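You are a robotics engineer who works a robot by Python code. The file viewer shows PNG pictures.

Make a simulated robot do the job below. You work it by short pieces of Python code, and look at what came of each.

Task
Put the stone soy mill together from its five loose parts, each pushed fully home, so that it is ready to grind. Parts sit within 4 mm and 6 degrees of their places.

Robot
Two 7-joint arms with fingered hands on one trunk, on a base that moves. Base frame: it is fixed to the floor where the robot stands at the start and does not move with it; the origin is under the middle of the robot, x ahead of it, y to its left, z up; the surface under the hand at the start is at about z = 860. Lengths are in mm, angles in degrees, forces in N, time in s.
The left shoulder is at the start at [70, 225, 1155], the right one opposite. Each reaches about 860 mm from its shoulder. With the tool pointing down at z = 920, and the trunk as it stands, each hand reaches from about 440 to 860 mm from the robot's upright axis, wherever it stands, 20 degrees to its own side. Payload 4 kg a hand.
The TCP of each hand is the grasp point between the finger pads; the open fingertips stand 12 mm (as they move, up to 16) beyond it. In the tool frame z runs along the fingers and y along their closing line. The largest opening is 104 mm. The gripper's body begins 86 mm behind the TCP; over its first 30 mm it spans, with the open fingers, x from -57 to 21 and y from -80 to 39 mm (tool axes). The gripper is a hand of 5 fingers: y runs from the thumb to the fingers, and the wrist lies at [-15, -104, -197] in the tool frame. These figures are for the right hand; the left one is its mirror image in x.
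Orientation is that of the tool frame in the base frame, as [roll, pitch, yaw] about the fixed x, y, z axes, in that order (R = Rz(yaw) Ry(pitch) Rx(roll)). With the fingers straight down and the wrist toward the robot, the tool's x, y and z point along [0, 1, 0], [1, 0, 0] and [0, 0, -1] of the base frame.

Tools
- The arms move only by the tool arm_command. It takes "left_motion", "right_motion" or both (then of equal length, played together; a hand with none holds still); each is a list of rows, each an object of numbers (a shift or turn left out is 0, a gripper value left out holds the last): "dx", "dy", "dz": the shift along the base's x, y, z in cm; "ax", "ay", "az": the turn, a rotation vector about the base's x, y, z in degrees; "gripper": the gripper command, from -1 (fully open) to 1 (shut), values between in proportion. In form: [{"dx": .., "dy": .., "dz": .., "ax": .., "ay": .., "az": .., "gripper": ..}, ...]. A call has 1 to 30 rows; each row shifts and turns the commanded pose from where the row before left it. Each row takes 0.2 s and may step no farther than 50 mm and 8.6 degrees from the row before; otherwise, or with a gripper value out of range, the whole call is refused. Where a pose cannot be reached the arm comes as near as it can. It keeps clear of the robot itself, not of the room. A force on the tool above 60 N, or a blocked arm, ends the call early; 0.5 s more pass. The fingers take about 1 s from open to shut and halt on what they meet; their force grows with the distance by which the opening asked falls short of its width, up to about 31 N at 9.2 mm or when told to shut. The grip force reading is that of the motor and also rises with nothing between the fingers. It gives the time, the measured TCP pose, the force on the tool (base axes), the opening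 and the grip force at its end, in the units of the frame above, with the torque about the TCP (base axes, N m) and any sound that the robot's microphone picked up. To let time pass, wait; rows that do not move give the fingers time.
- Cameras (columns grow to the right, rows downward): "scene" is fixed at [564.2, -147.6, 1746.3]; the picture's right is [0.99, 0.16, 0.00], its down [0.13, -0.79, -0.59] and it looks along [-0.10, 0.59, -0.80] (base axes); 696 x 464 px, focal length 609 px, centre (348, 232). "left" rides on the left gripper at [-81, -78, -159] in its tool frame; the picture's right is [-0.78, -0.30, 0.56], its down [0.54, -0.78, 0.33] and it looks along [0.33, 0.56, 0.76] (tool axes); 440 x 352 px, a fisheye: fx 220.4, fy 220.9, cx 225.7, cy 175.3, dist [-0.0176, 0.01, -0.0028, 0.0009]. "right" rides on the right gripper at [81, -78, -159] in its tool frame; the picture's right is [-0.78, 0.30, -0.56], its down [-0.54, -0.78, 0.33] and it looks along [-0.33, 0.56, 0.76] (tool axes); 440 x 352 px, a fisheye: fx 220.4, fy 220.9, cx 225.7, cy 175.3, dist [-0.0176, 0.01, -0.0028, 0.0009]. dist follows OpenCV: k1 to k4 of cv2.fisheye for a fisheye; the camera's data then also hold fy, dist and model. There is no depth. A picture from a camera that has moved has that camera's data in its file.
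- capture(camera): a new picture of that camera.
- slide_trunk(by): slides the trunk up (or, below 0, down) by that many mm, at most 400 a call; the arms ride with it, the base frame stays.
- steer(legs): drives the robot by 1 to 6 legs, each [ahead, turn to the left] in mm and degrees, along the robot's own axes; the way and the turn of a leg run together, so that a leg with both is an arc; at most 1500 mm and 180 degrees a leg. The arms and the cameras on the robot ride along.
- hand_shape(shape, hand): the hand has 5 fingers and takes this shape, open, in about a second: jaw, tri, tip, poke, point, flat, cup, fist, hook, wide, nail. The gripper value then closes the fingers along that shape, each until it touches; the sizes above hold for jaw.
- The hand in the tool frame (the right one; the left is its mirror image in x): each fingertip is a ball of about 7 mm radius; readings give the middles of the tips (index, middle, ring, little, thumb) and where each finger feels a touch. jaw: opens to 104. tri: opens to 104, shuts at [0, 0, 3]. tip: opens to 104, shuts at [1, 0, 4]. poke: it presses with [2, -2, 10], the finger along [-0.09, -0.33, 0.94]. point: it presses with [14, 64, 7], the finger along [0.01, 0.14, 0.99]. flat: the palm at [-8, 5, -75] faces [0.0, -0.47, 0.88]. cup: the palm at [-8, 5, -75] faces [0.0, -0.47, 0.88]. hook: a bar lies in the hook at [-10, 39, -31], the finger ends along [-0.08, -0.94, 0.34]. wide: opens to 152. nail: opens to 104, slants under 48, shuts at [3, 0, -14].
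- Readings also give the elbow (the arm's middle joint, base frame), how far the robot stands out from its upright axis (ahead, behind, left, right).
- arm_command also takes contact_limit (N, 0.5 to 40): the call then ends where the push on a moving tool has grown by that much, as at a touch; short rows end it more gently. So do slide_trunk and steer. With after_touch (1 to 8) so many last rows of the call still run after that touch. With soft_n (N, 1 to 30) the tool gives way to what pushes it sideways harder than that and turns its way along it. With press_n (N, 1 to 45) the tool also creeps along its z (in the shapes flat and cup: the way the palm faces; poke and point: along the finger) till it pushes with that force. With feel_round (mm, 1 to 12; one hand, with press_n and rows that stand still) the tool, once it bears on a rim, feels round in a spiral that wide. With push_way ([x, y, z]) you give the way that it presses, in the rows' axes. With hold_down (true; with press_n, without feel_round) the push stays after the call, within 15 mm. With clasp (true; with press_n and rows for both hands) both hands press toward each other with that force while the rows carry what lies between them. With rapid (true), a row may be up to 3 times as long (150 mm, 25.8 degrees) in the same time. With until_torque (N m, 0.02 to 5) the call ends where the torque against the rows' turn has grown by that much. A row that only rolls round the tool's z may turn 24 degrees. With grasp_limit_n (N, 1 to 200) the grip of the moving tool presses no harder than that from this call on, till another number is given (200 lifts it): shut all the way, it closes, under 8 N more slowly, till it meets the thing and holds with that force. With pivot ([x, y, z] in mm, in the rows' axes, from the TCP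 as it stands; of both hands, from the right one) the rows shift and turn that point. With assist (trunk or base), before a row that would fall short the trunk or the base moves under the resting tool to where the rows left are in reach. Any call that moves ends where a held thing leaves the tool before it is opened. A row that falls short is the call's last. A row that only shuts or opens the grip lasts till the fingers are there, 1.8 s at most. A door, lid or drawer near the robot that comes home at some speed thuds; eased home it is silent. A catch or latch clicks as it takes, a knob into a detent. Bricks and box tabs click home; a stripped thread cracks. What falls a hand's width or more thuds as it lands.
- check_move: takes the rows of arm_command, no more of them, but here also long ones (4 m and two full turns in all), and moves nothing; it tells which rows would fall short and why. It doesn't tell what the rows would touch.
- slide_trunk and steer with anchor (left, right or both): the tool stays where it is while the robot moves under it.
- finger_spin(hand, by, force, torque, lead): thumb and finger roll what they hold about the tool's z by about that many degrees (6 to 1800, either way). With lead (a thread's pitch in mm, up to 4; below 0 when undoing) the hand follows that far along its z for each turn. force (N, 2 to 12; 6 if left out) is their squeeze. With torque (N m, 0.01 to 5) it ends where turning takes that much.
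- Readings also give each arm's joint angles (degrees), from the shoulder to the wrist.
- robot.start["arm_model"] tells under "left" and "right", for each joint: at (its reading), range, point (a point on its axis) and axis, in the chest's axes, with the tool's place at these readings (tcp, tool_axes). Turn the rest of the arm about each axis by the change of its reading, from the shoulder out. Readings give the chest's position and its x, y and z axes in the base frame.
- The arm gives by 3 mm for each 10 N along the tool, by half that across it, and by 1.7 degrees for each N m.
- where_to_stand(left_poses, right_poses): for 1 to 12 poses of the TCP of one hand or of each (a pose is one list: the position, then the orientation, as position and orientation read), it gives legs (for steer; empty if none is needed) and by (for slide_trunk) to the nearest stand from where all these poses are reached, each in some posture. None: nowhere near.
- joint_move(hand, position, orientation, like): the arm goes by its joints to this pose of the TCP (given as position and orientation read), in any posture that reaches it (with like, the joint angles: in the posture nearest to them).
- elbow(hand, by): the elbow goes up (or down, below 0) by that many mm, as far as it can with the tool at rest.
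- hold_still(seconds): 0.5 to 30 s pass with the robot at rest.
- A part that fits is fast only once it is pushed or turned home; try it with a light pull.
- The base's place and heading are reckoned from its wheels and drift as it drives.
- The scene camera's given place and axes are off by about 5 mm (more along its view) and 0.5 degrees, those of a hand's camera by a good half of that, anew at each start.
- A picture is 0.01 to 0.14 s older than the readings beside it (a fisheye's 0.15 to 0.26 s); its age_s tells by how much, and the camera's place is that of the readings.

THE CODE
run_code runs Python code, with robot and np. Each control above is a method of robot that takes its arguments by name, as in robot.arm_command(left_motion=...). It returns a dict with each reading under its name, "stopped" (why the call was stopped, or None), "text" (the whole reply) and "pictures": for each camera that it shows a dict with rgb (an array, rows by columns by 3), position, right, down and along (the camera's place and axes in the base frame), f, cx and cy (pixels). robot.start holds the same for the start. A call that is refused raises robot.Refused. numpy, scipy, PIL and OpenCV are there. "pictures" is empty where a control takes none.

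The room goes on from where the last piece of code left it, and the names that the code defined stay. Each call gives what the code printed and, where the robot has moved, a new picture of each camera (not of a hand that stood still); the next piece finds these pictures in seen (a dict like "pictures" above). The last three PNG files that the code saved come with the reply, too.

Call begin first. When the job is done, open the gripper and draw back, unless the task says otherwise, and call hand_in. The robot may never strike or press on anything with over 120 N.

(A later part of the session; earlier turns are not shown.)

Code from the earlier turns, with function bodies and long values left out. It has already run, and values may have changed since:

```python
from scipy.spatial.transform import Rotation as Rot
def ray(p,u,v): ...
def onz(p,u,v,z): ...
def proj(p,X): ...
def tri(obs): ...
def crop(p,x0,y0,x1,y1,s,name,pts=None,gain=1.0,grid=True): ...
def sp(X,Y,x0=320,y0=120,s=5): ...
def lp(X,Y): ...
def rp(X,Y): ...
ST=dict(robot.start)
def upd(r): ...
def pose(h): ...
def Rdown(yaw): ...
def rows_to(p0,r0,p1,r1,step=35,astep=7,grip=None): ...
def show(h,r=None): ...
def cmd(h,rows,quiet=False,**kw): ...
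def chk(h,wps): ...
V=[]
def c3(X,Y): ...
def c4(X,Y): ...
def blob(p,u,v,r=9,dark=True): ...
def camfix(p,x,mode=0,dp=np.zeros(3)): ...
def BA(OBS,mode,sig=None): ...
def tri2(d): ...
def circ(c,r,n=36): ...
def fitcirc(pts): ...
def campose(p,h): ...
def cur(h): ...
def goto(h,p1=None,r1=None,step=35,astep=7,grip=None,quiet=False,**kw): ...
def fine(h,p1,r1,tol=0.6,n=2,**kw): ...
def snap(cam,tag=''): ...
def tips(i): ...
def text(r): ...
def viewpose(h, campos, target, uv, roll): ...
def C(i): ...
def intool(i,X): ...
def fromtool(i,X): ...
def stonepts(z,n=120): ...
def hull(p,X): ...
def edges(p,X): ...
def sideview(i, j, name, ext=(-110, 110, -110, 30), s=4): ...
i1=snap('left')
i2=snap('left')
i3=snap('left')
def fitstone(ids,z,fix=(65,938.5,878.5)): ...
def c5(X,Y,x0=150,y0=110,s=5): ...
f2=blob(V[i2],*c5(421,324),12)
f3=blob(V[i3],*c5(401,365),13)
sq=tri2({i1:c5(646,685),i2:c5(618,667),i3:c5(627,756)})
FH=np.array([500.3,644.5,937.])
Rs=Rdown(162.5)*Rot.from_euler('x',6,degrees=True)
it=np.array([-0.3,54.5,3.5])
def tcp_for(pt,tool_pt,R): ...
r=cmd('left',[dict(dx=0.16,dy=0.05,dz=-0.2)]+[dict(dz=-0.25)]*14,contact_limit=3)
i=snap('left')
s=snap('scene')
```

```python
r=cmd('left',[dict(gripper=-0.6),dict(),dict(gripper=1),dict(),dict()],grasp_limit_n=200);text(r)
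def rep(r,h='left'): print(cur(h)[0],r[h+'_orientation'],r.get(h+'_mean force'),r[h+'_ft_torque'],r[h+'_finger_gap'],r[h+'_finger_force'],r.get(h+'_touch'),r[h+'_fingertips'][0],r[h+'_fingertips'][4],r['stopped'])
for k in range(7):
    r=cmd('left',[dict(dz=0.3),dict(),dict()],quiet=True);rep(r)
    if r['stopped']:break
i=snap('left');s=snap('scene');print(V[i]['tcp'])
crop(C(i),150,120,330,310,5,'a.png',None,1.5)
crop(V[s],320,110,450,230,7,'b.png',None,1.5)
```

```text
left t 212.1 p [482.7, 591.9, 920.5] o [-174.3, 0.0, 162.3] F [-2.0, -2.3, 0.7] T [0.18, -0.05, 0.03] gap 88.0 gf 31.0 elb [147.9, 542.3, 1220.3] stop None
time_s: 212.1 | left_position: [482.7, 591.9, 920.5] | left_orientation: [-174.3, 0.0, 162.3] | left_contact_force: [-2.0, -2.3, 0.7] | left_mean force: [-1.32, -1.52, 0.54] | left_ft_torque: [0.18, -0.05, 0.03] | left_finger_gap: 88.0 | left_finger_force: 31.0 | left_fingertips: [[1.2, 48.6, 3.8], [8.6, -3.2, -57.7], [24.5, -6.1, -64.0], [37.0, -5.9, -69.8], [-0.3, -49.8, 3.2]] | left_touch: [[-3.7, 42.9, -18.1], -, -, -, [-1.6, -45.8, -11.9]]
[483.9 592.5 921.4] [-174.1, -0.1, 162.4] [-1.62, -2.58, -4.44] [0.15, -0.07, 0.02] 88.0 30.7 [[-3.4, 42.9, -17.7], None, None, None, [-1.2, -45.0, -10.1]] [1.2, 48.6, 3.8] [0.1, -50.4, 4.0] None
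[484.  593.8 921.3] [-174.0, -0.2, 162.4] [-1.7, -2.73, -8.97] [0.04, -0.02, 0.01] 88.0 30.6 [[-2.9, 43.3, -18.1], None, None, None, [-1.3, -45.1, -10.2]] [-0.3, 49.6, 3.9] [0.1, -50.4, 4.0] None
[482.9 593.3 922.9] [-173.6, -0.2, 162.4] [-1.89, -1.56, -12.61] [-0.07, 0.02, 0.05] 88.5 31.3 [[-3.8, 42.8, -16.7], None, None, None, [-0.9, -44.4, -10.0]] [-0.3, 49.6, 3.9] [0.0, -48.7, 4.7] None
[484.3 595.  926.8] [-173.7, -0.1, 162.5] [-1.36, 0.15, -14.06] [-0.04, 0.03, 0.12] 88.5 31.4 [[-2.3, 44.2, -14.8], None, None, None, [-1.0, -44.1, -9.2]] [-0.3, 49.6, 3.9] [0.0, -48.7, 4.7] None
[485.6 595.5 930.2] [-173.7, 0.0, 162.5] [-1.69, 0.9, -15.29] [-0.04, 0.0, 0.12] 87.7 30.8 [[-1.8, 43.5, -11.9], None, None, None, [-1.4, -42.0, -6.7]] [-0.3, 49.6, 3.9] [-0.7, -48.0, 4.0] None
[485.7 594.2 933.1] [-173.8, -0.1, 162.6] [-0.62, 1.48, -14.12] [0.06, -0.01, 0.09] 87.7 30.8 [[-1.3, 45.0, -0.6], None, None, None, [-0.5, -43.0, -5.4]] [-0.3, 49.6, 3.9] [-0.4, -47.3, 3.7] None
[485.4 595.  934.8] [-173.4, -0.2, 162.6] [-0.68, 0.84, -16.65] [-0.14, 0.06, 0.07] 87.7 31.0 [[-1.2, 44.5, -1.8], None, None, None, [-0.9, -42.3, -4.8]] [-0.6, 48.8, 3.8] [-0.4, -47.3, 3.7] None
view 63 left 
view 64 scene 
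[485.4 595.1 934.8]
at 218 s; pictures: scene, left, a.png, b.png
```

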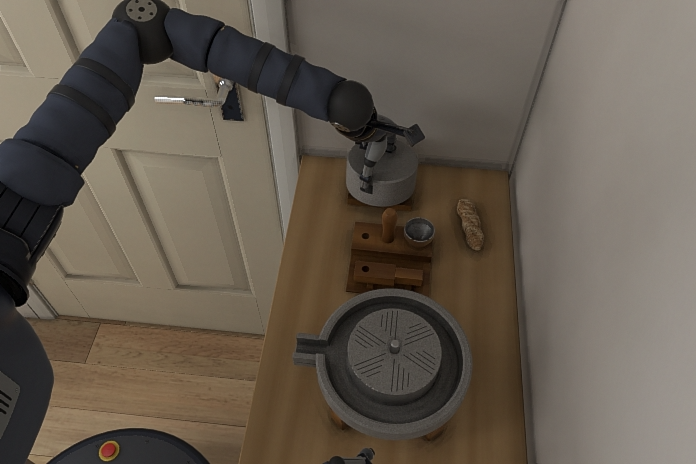

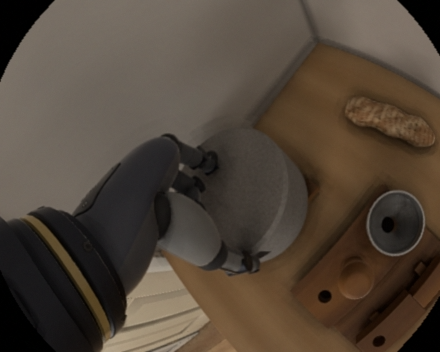

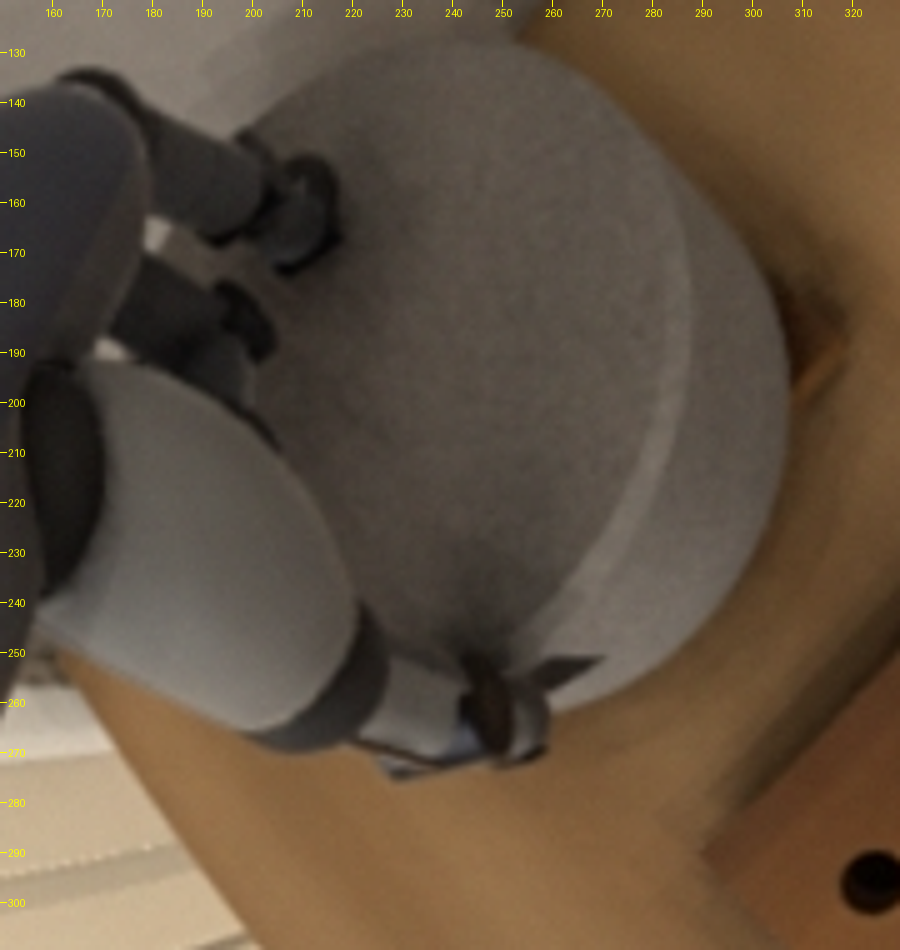

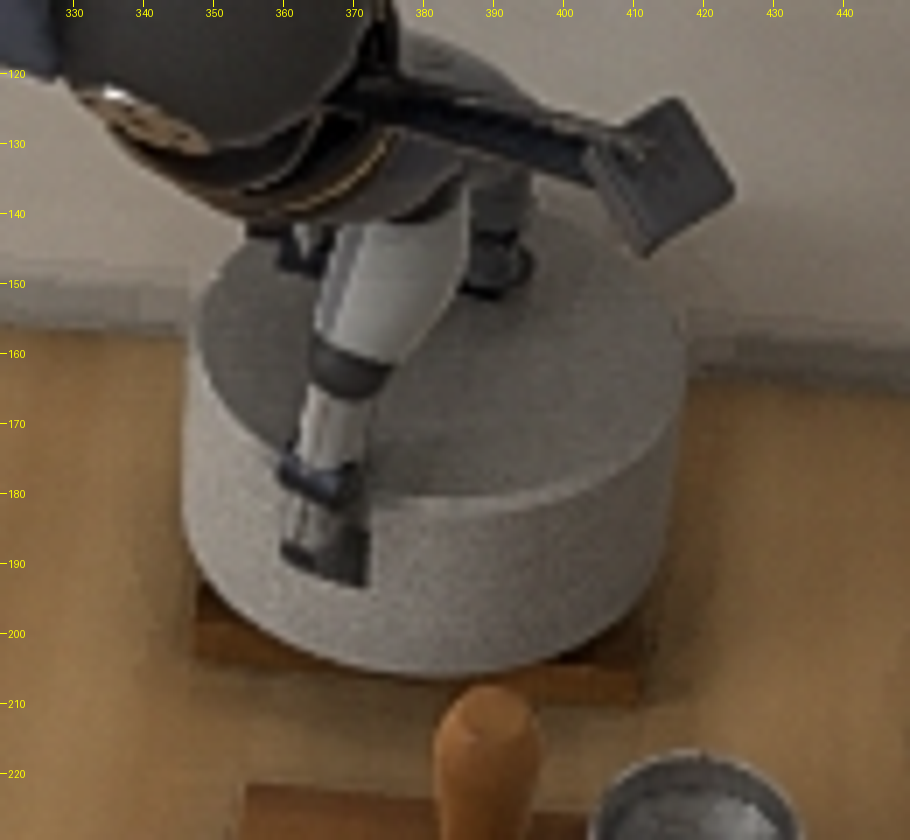

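```python
for k in range(2):
    r=cmd('left',[dict(dz=0.25),dict(),dict()],quiet=True);rep(r)
    if r['stopped']:break
r=upd(robot.hold_still(seconds=1));rep(r)
i=snap('left');s=snap('scene');print(V[i]['tcp'])
crop(C(i),150,120,330,310,5,'a.png',None,1.5)
crop(V[s],320,110,450,230,7,'b.png',None,1.5)
for k in range(10):
    r=cmd('left',[dict(dz=-0.3),dict(),dict()],quiet=True);rep(r)
    if r['stopped'] or r['left_mean force'][2]>-2:break
```

```text
[485.4 595.2 935.9] [-173.1, -0.2, 162.6] [-0.27, 0.45, -18.53] [-0.29, 0.08, 0.03] 88.3 30.9 [[-1.8, 45.1, -2.2], None, None, None, [-0.5, -42.9, -3.9]] [-1.0, 49.5, 5.1] [1.4, -47.2, 4.0] None
[485.6 594.4 938.9] [-173.0, -0.2, 162.6] [0.01, 0.18, -18.82] [-0.34, 0.17, 0.01] 88.3 30.9 [[-1.6, 44.2, -2.9], None, None, None, [-0.1, -42.4, -4.2]] [-1.0, 49.5, 5.1] [1.4, -47.2, 4.0] None
[485.7 594.3 939.1] [-173.0, -0.2, 162.5] [0.07, -0.02, -18.94] [-0.32, 0.14, 0.01] 88.3 30.3 [[-2.0, 44.5, -2.4], None, None, None, [-0.9, -43.0, -4.4]] [-1.0, 49.5, 5.1] [1.4, -47.2, 4.0] None
view 65 left 
view 66 scene 
[485.7 594.3 939.1]
[485.8 593.9 936.9] [-173.1, -0.2, 162.6] [0.09, 0.11, -18.71] [-0.25, 0.15, 0.03] 88.2 30.7 [[-1.9, 44.9, -3.1], None, None, None, [0.0, -43.1, -4.1]] [-1.0, 49.5, 5.1] [1.4, -47.2, 4.0] None
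[485.9 594.1 935. ] [-173.3, -0.2, 162.6] [-1.13, 0.25, -15.1] [-0.08, 0.02, 0.07] 88.2 31.3 [[-1.9, 44.9, -2.6], None, None, None, [-0.1, -43.7, -4.4]] [-1.2, 48.6, 4.0] [1.4, -47.2, 4.0] None
[485.2 592.4 933.8] [-174.0, 0.0, 162.5] [-1.07, 0.09, -10.49] [0.18, -0.07, 0.02] 88.2 31.4 [[-0.5, 44.9, -1.8], None, None, None, [-0.5, -43.6, -3.9]] [0.0, 49.4, 3.6] [1.4, -47.2, 4.0] None
[484.8 593.7 932.8] [-174.6, -0.1, 162.5] [-0.26, -0.94, -6.59] [0.39, -0.11, 0.03] 88.2 30.6 [[-1.1, 44.6, -2.0], None, None, None, [-0.7, -42.3, -5.1]] [0.0, 49.4, 3.6] [1.4, -47.2, 4.0] None
[485.5 592.5 931.9] [-175.0, 0.1, 162.4] [-0.05, -1.98, -1.09] [0.6, -0.19, 0.04] 88.2 31.1 [[-0.8, 44.7, -1.6], None, None, None, [0.1, -42.5, -5.2]] [0.0, 49.4, 3.6] [1.4, -47.2, 4.0] None
at 225 s; pictures: scene, a.png, b.png
```

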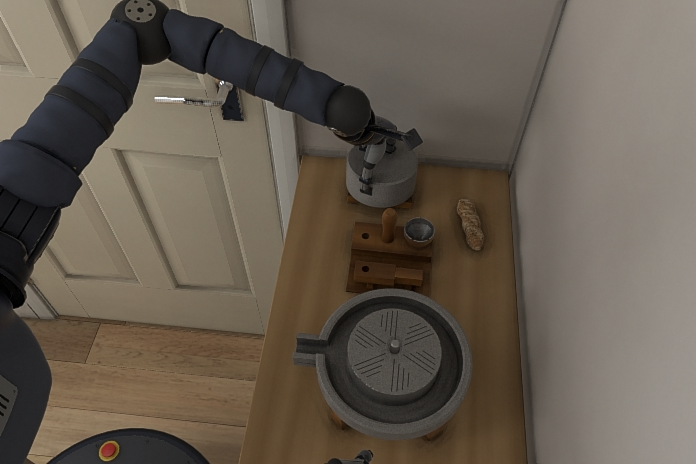

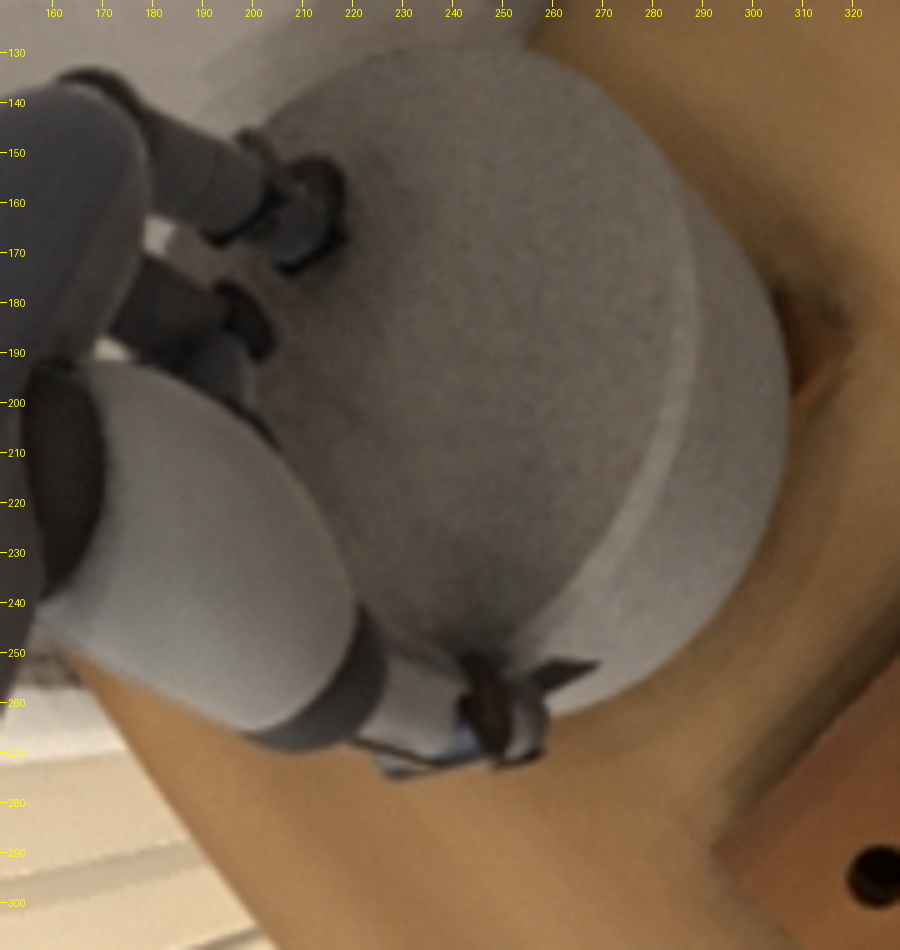

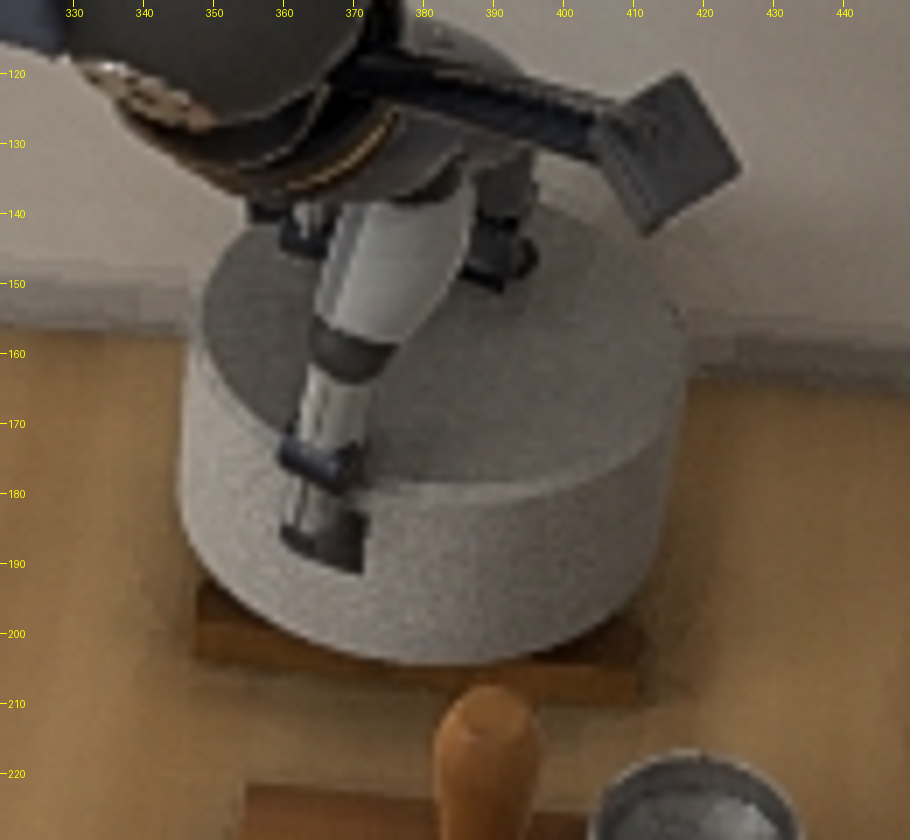

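```python
p,R=cur('left')
ax=R.apply([-1,0,0])
piv=(np.array([506,663,878.])-p).tolist()
for k in range(7):
    rv=ax*1.0
    r=cmd('left',[dict(ax=float(rv[0]),ay=float(rv[1]),az=float(rv[2])),dict(),dict()],pivot=piv,quiet=True);rep(r)
    piv=(np.array([506,663,878.])-cur('left')[0]).tolist()
    if r['stopped'] or (r['left_mean force'][2]>4):break
s=snap('scene');crop(V[s],320,110,450,230,7,'b.png',None,1.5)
```

```text
[485.9 590.1 930.2] [-176.2, -0.1, 162.4] [0.63, -2.62, -0.56] [0.66, -0.2, 0.02] 88.2 31.0 [[-0.7, 45.1, -0.6], None, None, None, [0.1, -43.7, -5.7]] [0.0, 49.4, 3.6] [0.0, -47.6, 4.4] None
[485.2 590.3 929.1] [-176.9, 0.3, 162.5] [1.11, -2.49, 0.35] [0.65, -0.18, -0.03] 88.1 31.6 [[-1.2, 44.9, -0.8], None, None, None, [0.5, -43.5, -5.5]] [-0.9, 48.2, 4.2] [0.0, -47.6, 4.4] None
[485.  589.9 928.7] [-177.8, -0.1, 162.5] [2.23, -1.88, -0.56] [0.63, -0.19, -0.02] 88.2 31.1 [[-0.7, 45.2, -0.5], None, None, None, [0.0, -43.7, -5.0]] [-0.9, 48.2, 4.2] [0.0, -47.6, 4.4] None
[484.6 586.7 928.3] [-179.0, -0.1, 162.3] [3.23, -3.58, 0.73] [0.7, -0.18, 0.0] 88.1 30.9 [[-1.2, 45.6, -1.3], None, None, None, [-0.2, -42.6, -4.4]] [-0.9, 48.2, 4.2] [0.8, -47.2, 2.6] None
[484.9 587.5 926.9] [-179.7, 0.2, 162.3] [2.66, -3.96, 1.01] [0.6, -0.16, -0.07] 88.1 30.8 [[-1.5, 45.8, -0.7], None, None, None, [-0.4, -42.9, -5.3]] [-1.3, 49.0, 5.5] [0.8, -47.2, 2.6] None
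[483.2 585.5 927.1] [179.7, 0.3, 162.2] [4.74, -0.24, 2.11] [0.24, -0.03, 0.0] 88.1 31.1 [[-1.9, 45.1, -2.6], None, None, None, [0.4, -43.1, -4.6]] [-1.3, 49.0, 5.5] [0.8, -47.2, 2.6] None
[484.6 587.1 926.6] [179.2, 0.2, 162.2] [4.5, 0.26, 4.79] [-0.04, 0.0, 0.03] 88.1 31.3 [[-2.6, 44.5, -2.4], None, None, None, [-0.1, -42.6, -3.2]] [-1.3, 49.0, 5.5] [0.8, -47.2, 2.6] None
view 67 scene
at 231 s; pictures: scene, left, b.png
```

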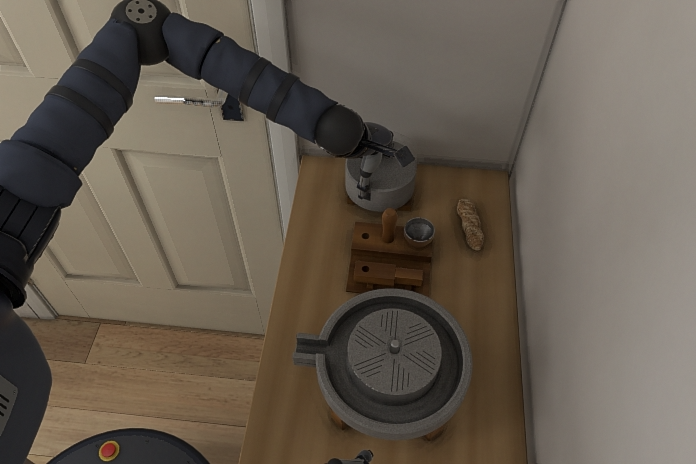

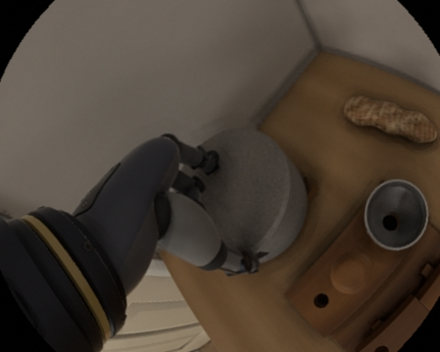

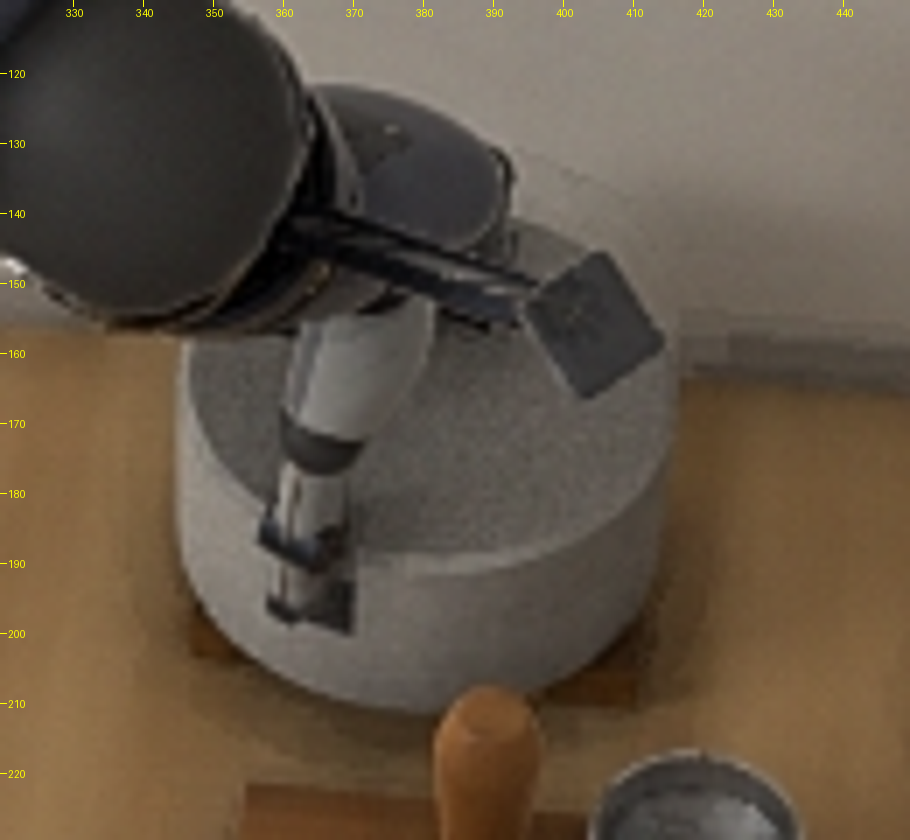

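```python
r=cmd('left',[dict(gripper=-0.72),dict(),dict(gripper=-0.8),dict(),dict()]);rep(r)
r=cmd('left',[dict(dz=0.3)]*12,contact_limit=5);rep(r)
i3=snap('left')
goto('left',[475,575,985],Rdown(175),step=15,contact_limit=6)
i2=snap('left')
goto('left',[490,580,985],Rdown(145),step=15,contact_limit=6)
i1=snap('left')
ZS=fitstone([i1,i2,i3],[490,606],fix=(64.8,937,878))
for i,n in zip((i1,i2,i3),'abc'): crop(C(i),150,110,340,300,5,n+'.png',stonepts(ZS,40),1.5)
```

```text
left t 232.7 p [483.6, 587.9, 927.2] o [179.2, 0.1, 162.2] F [0.9, 3.4, 3.0] T [0.16, -0.06, -0.06] gap 94.4 gf 3.2 elb [149.5, 537.7, 1225.3] stop None
[484.7 588.  926.8] [179.2, 0.1, 162.2] [1.02, 0.38, 1.45] [0.16, -0.06, -0.06] 94.4 3.2 [[-1.2, 44.6, -7.6], None, None, None, [-2.2, -44.1, -10.3]] [0.0, 54.6, 4.1] [0.2, -50.9, 3.5] None
left t 235.3 p [482.1, 586.7, 947.6] o [179.2, -0.1, 162.1] F [0.1, -0.1, 0.6] T [-0.01, 0.01, -0.01] gap 95.4 gf 0.0 elb [140.3, 543.9, 1224.7] stop stopped in row 11 (left hand): the held thing left the tool; the commanded pose is now the measured one
[483.5 586.8 949.3] [179.2, -0.1, 162.1] None [-0.01, 0.01, -0.01] 95.4 0.0 None [-0.1, 48.9, 4.6] [-0.5, -54.9, 3.0] stopped in row 11 (left hand): the held thing left the tool; the commanded pose is now the measured one
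view 68 left 
left t 237.7 p [473.4, 574.5, 983.1] o [180.0, 0.1, 174.8] F [0.3, -0.6, 0.2] T [0.01, 0.01, -0.01] gap 95.4 gf 0.1 elb [148.9, 533.8, 1242.6] stop None
   cam-derived [473.5 575.7 984.4] [179.8   0.1 174.8]
view 69 left 
left t 239.7 p [489.7, 579.0, 985.6] o [-179.7, 0.1, 145.2] F [-0.1, 0.1, 0.2] T [-0.05, 0.0, 0.01] gap 95.4 gf 0.1 elb [112.8, 552.4, 1203.9] stop None
   cam-derived [491.8 579.8 985.3] [-179.8    0.1  145.2]
view 70 left 
[492.6 607.4] 0.26022668552094785 [64, 68, 85]
at 240 s; pictures: scene, left, a.png, b.png, c.png
```

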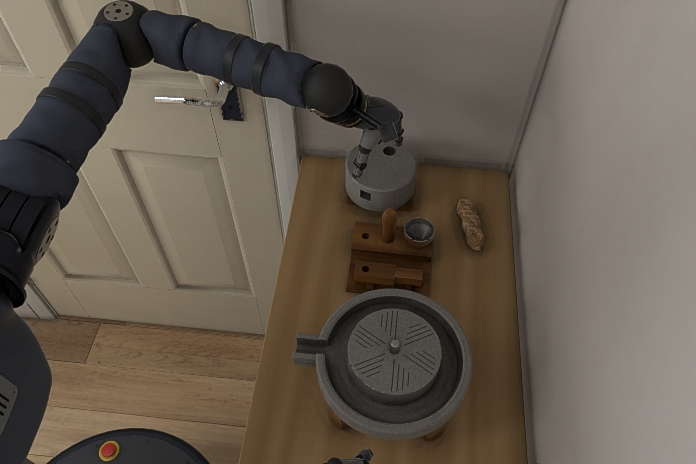

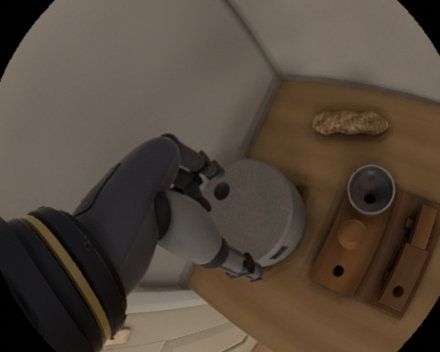

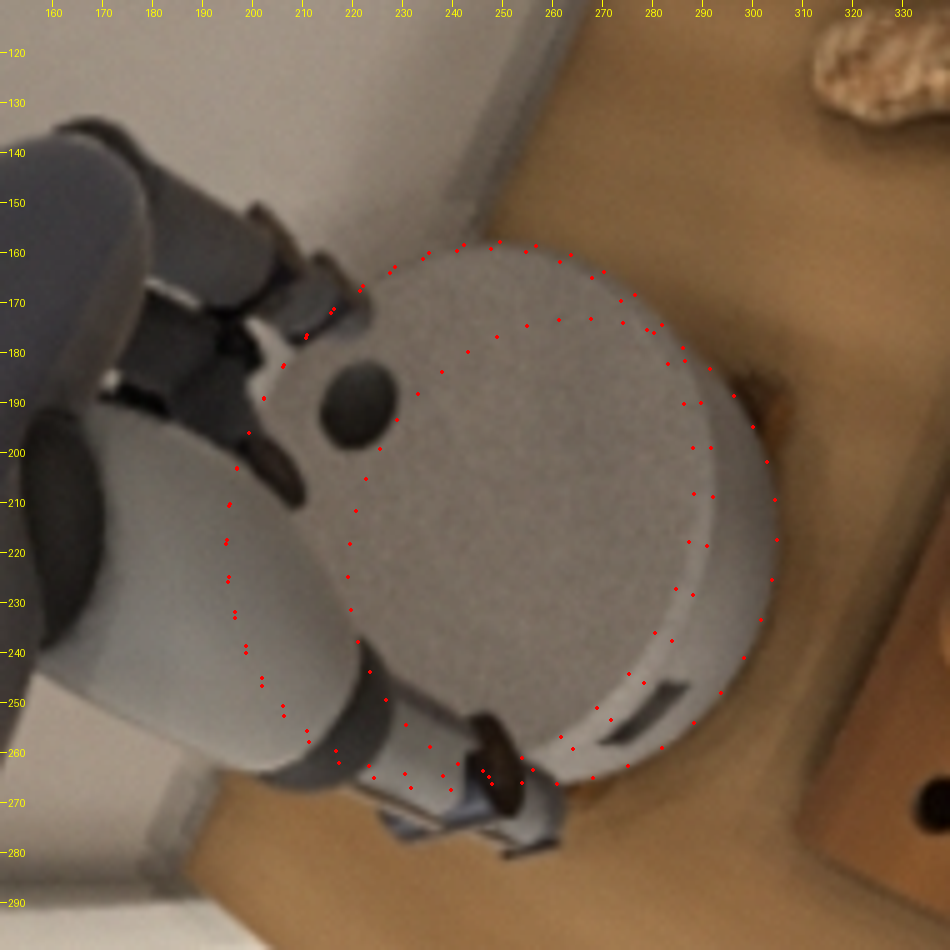

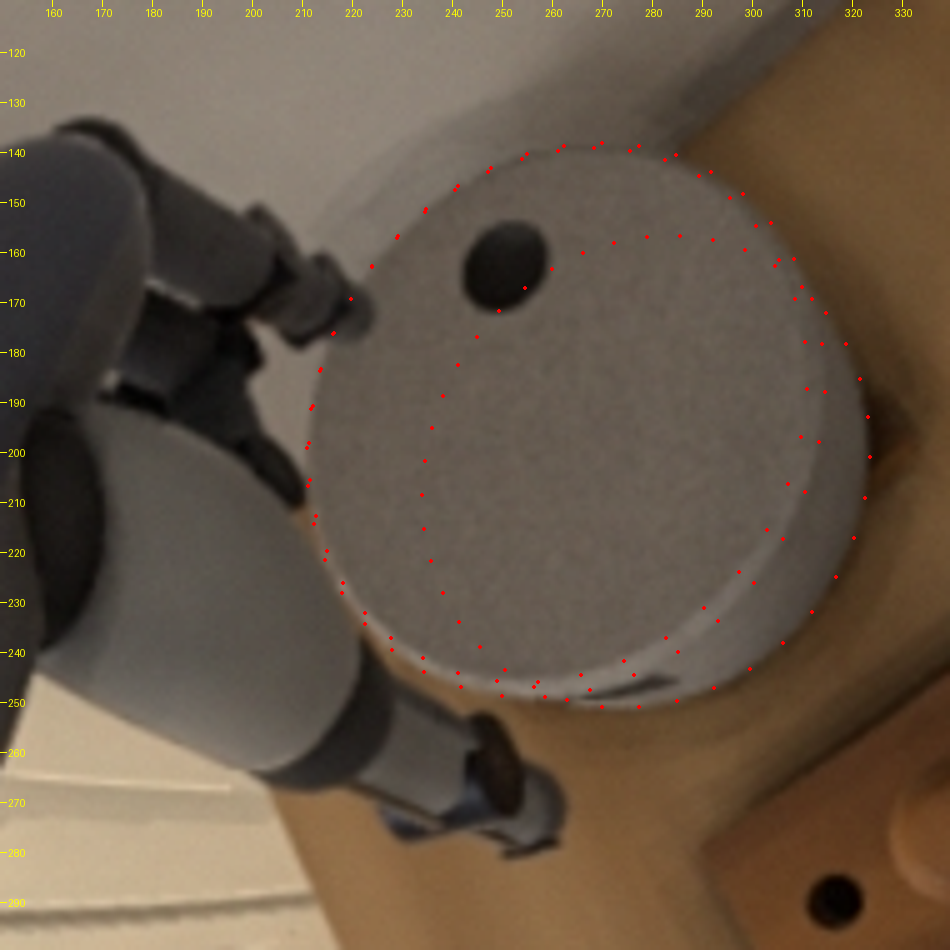

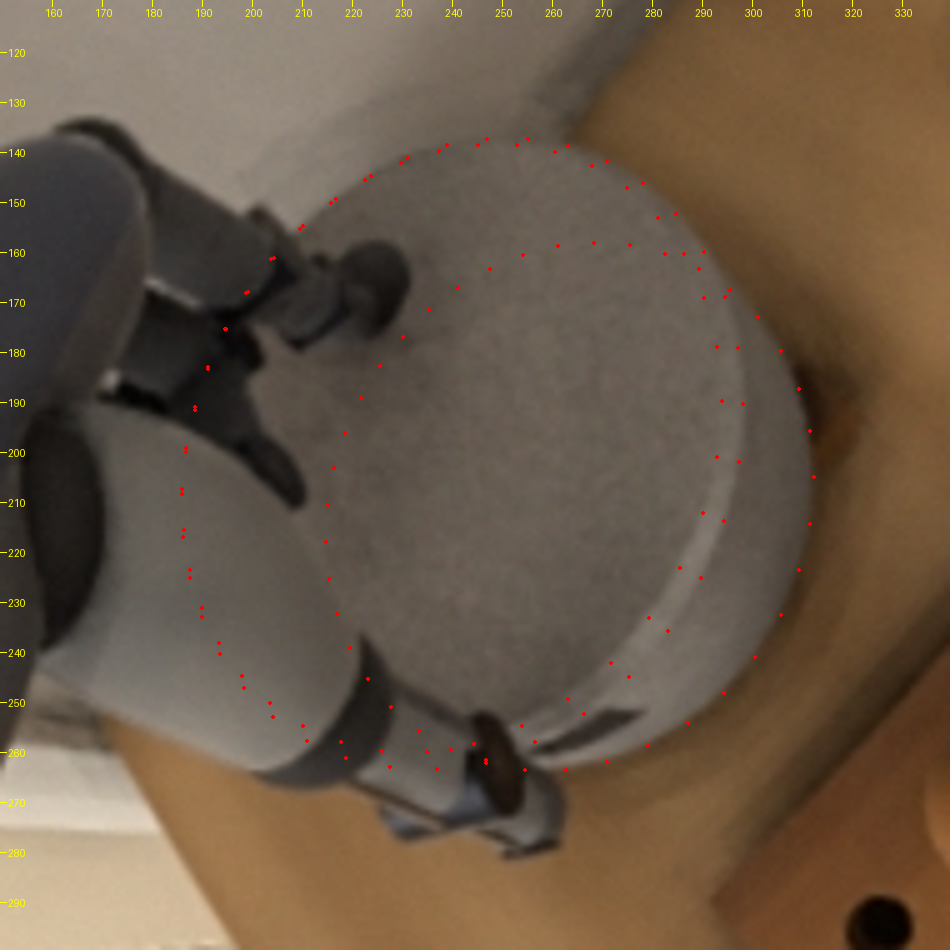

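```python
f1=blob(V[i1],*c5(359,405),13);f2=blob(V[i2],*c5(505,266),13)
print(onz(C(i1),*f1,937),onz(C(i2),*f2,937),tri2({i1:f1,i2:f2}))
FH=(onz(C(i1),*f1,937)+onz(C(i2),*f2,937))/2
d=FH[:2]-ZS[:2];az=np.degrees(np.arctan2(d[1],d[0]));print(d,np.linalg.norm(d),az)
sq=tri2({i1:c5(644,713),i2:c5(628,690),i3:c5(587,732)});print(sq,np.degrees(np.arctan2(*(sq[0][:2]-ZS[:2])[::-1])))
r=cmd('left',[dict(gripper=-1),dict(),dict(gripper=-0.8),dict(),dict()]);print(r['left_fingertips'])
Rs=Rdown(az+90)*Rot.from_euler('x',1.5,degrees=True)
it=np.array([-0.6,53.5,4])
chk('left',[(tcp_for(FH+[0,0,25],it,Rs),Rs),([490,580,1060],Rs),([520,450,1065],Rdown(120)),([545,330,1065],Rdown(85)),([550,238,1065],Rdown(55)),([550,238,1024],Rdown(55))])
goto('left',tcp_for(FH+[0,0,25],it,Rs),Rs,step=10,contact_limit=4)
goto('left',tcp_for(FH+[0,0,11],it,Rs),Rs,step=5,contact_limit=3)
i=snap('left');print(tips(i),intool(i,[*ZS[:2],937]),intool(i,FH))
crop(C(i),180,130,280,230,9,'a.png',np.vstack([circ(FH,11.5,24),tips(i)]),1.5)
```

```text
[503.2 639.7 937. ] [502.8 640.  937. ] (array([503.2, 638.8, 938.4]), [0.2, 0.2])
[10.3 32.4] 34.03629617583245 72.33920648513829
(array([474.4, 546.6, 914.8]), [0.2, 0.6, 0.7]) -106.70403588114482
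left t 246.2 p [490.5, 580.2, 985.9] o [-179.6, 0.1, 145.4] F [0.2, 0.2, 0.1] T [-0.02, -0.02, 0.0] gap 92.8 gf 0.0 elb [114.3, 550.1, 1204.7] stop None
[[0.4, 52.1, 4.0], [9.0, -4.3, -47.5], [25.4, -7.0, -54.4], [36.1, -8.2, -62.5], [0.3, -54.1, 2.7]]
every row is in reach
left fingertips at the last pose, as now bent (base frame): [[592.0, 206.0, 1019.0], [551.0, 246.0, 1070.0], [558.0, 261.0, 1078.0], [563.0, 270.0, 1085.0], [505.0, 267.0, 1020.0]]
left t 247.6 p [486.2, 587.9, 967.3] o [-178.8, -0.2, 162.4] F [0.2, -0.6, 0.3] T [-0.01, -0.04, 0.01] gap 92.0 gf 0.1 elb [141.6, 538.8, 1233.9] stop None
   cam-derived [487.7 589.1 968.5] [-178.9   -0.4  162.4]
left t 248.8 p [482.9, 590.4, 952.1] o [-178.6, 0.3, 162.5] F [0.7, -0.7, -0.9] T [0.0, 0.01, 0.03] gap 92.0 gf 0.0 elb [138.4, 543.5, 1226.3] stop None
   cam-derived [484.7 591.  952. ] [-178.6    0.4  162.3]
view 71 left 
[[ 501.7  641.8  946.3]
 [ 475.   590.7  999.6]
 [ 458.6  593.3 1006.5]
 [ 448.1  595.6 1014.6]
 [ 467.7  538.3  950.5]] [-2.3 18.5 14.7] [-2.3 52.5 13.8]
at 249 s; pictures: scene, left, a.png
```

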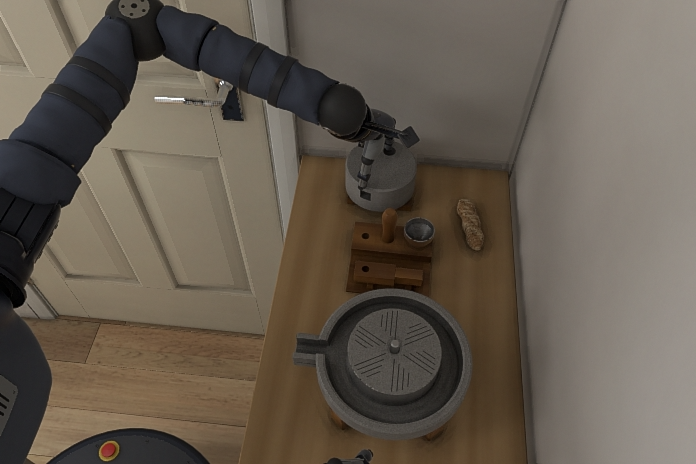

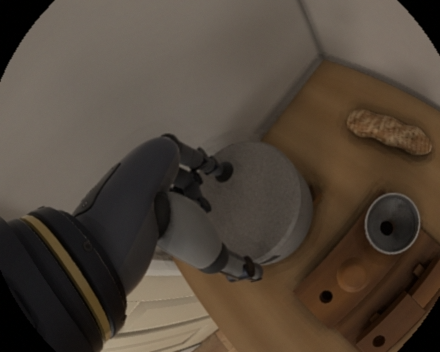

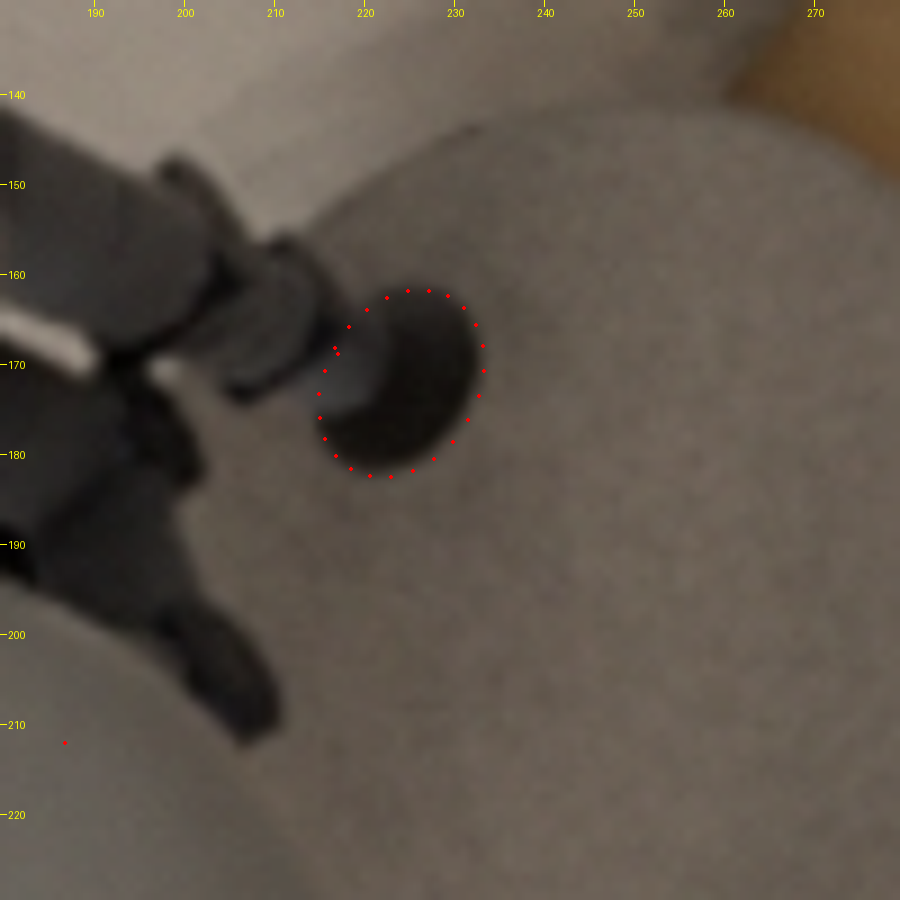

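```python
Rs=Rdown(az+90)*Rot.from_euler('x',0.7,degrees=True)
pg=tcp_for([*ZS[:2],937],[-0.2,21,-10],Rs);print(pg)
goto('left',pg+[0,0,10],Rs,step=4,contact_limit=3)
goto('left',pg,Rs,step=3,contact_limit=3)
i=snap('left');print(intool(i,[*ZS[:2],937]),intool(i,FH))
```

```text
[486.  587.4 927.3]
left t 250.6 p [483.2, 586.2, 935.3] o [-178.9, 0.2, 162.3] F [0.3, -0.6, 0.0] T [0.03, 0.0, 0.02] gap 92.0 gf 0.0 elb [145.8, 537.6, 1226.0] stop None
   cam-derived [484.6 585.8 936.3] [-178.9    0.1  162.3]
left t 251.9 p [485.8, 586.9, 927.0] o [-179.3, -0.3, 162.5] F [-0.1, 0.8, 0.4] T [0.01, -0.02, -0.02] gap 92.0 gf 0.1 elb [151.1, 538.2, 1228.8] stop None
   cam-derived [486.7 587.6 925.7] [-179.3   -0.2  162.4]
view 72 left 
[  0.5  20.7 -11.5] [  0.5  54.8 -11.9]
at 252 s; pictures: scene, left
```

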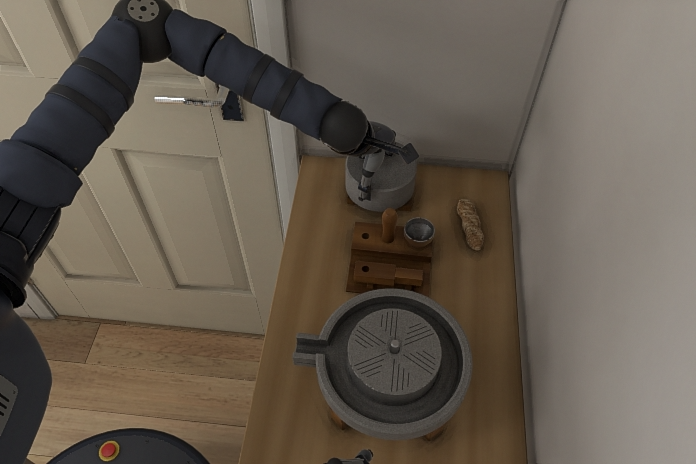

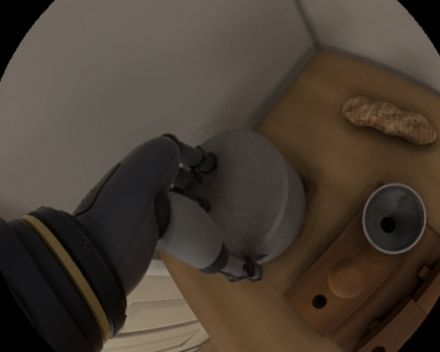

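```python
r=cmd('left',[dict(gripper=-0.6),dict(),dict(gripper=1),dict(),dict()],grasp_limit_n=200);rep(r)
for k in range(7):
    r=cmd('left',[dict(dz=0.3),dict(),dict()],quiet=True);rep(r)
    if r['stopped']:break
i=snap('left');s=snap('scene');print(V[i]['tcp'])
crop(C(i),150,120,330,310,5,'a.png',None,1.5)
crop(V[s],320,110,450,230,7,'b.png',None,1.5)
```

```text
left t 254.1 p [486.0, 586.7, 926.9] o [-179.4, -0.3, 162.6] F [0.1, -0.7, 0.0] T [0.01, -0.01, 0.04] gap 85.5 gf 15.4 elb [152.1, 536.5, 1230.6] stop None
[486.9 587.4 925.7] [-179.4, -0.3, 162.6] [-0.3, 0.05, 0.08] [0.01, -0.01, 0.04] 85.5 15.4 [[-0.4, 43.5, 0.7], None, None, None, [-0.2, -43.4, -3.5]] [-0.7, 48.0, 4.6] [0.2, -50.6, 3.3] None
[486.7 587.6 926.1] [-179.4, -0.3, 162.6] [0.76, -0.81, -5.09] [0.05, -0.05, 0.02] 85.6 24.9 [[0.3, 43.8, 1.2], None, None, None, [0.1, -44.2, -2.3]] [-0.7, 48.0, 4.6] [-1.4, -49.1, 2.7] None
[485.6 587.9 928.6] [-179.3, -0.4, 162.5] [-0.12, -1.03, -10.84] [0.05, -0.03, 0.11] 85.5 30.9 [[-1.4, 44.4, 1.7], None, None, None, [-0.3, -44.2, -3.0]] [-0.7, 48.0, 4.6] [-0.9, -48.8, 4.1] None
[486.8 589.5 929.8] [-178.9, -0.3, 162.6] [-1.95, 0.27, -14.56] [-0.13, 0.04, 0.18] 85.6 31.3 [[-2.1, 44.1, 1.6], None, None, None, [-0.4, -44.0, -2.0]] [-2.4, 47.8, 5.1] [-0.7, -47.7, 3.9] None
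[486.9 587.8 931.4] [-178.7, -0.3, 162.4] [-0.49, 0.52, -17.51] [-0.19, 0.1, 0.02] 85.9 31.7 [[-3.0, 44.3, 0.6], None, None, None, [-0.1, -44.1, -0.7]] [-2.4, 47.8, 5.1] [-0.7, -47.7, 3.9] None
[486.2 588.4 934.7] [-178.5, -0.3, 162.3] [-0.26, -0.09, -18.99] [-0.3, 0.12, -0.01] 85.9 31.0 [[-2.9, 43.5, 1.1], None, None, None, [-0.4, -42.4, 0.7]] [-3.4, 48.6, 5.3] [-0.7, -47.7, 3.9] None
[486.2 588.9 937.2] [-178.5, -0.3, 162.3] [-0.05, 0.31, -19.02] [-0.35, 0.15, -0.03] 85.9 30.6 [[-2.9, 43.8, 1.1], None, None, None, [0.7, -44.0, 0.9]] [-3.4, 48.6, 5.3] [-0.7, -47.7, 3.9] None
[487.7 583.8 958.1] [179.9, 0.5, 162.2] [-0.56, -1.01, -9.49] [-0.01, 0.0, -0.01] 6.2 0.0 None [-1.0, 10.7, 5.3] [0.5, -12.4, 3.0] stopped in row 3 (left hand): the held thing left the tool; the commanded pose is now the measured one
view 73 left 
view 74 scene 
[486.6 586.3 957.7]
at 262 s; pictures: scene, left, a.png, b.png
```

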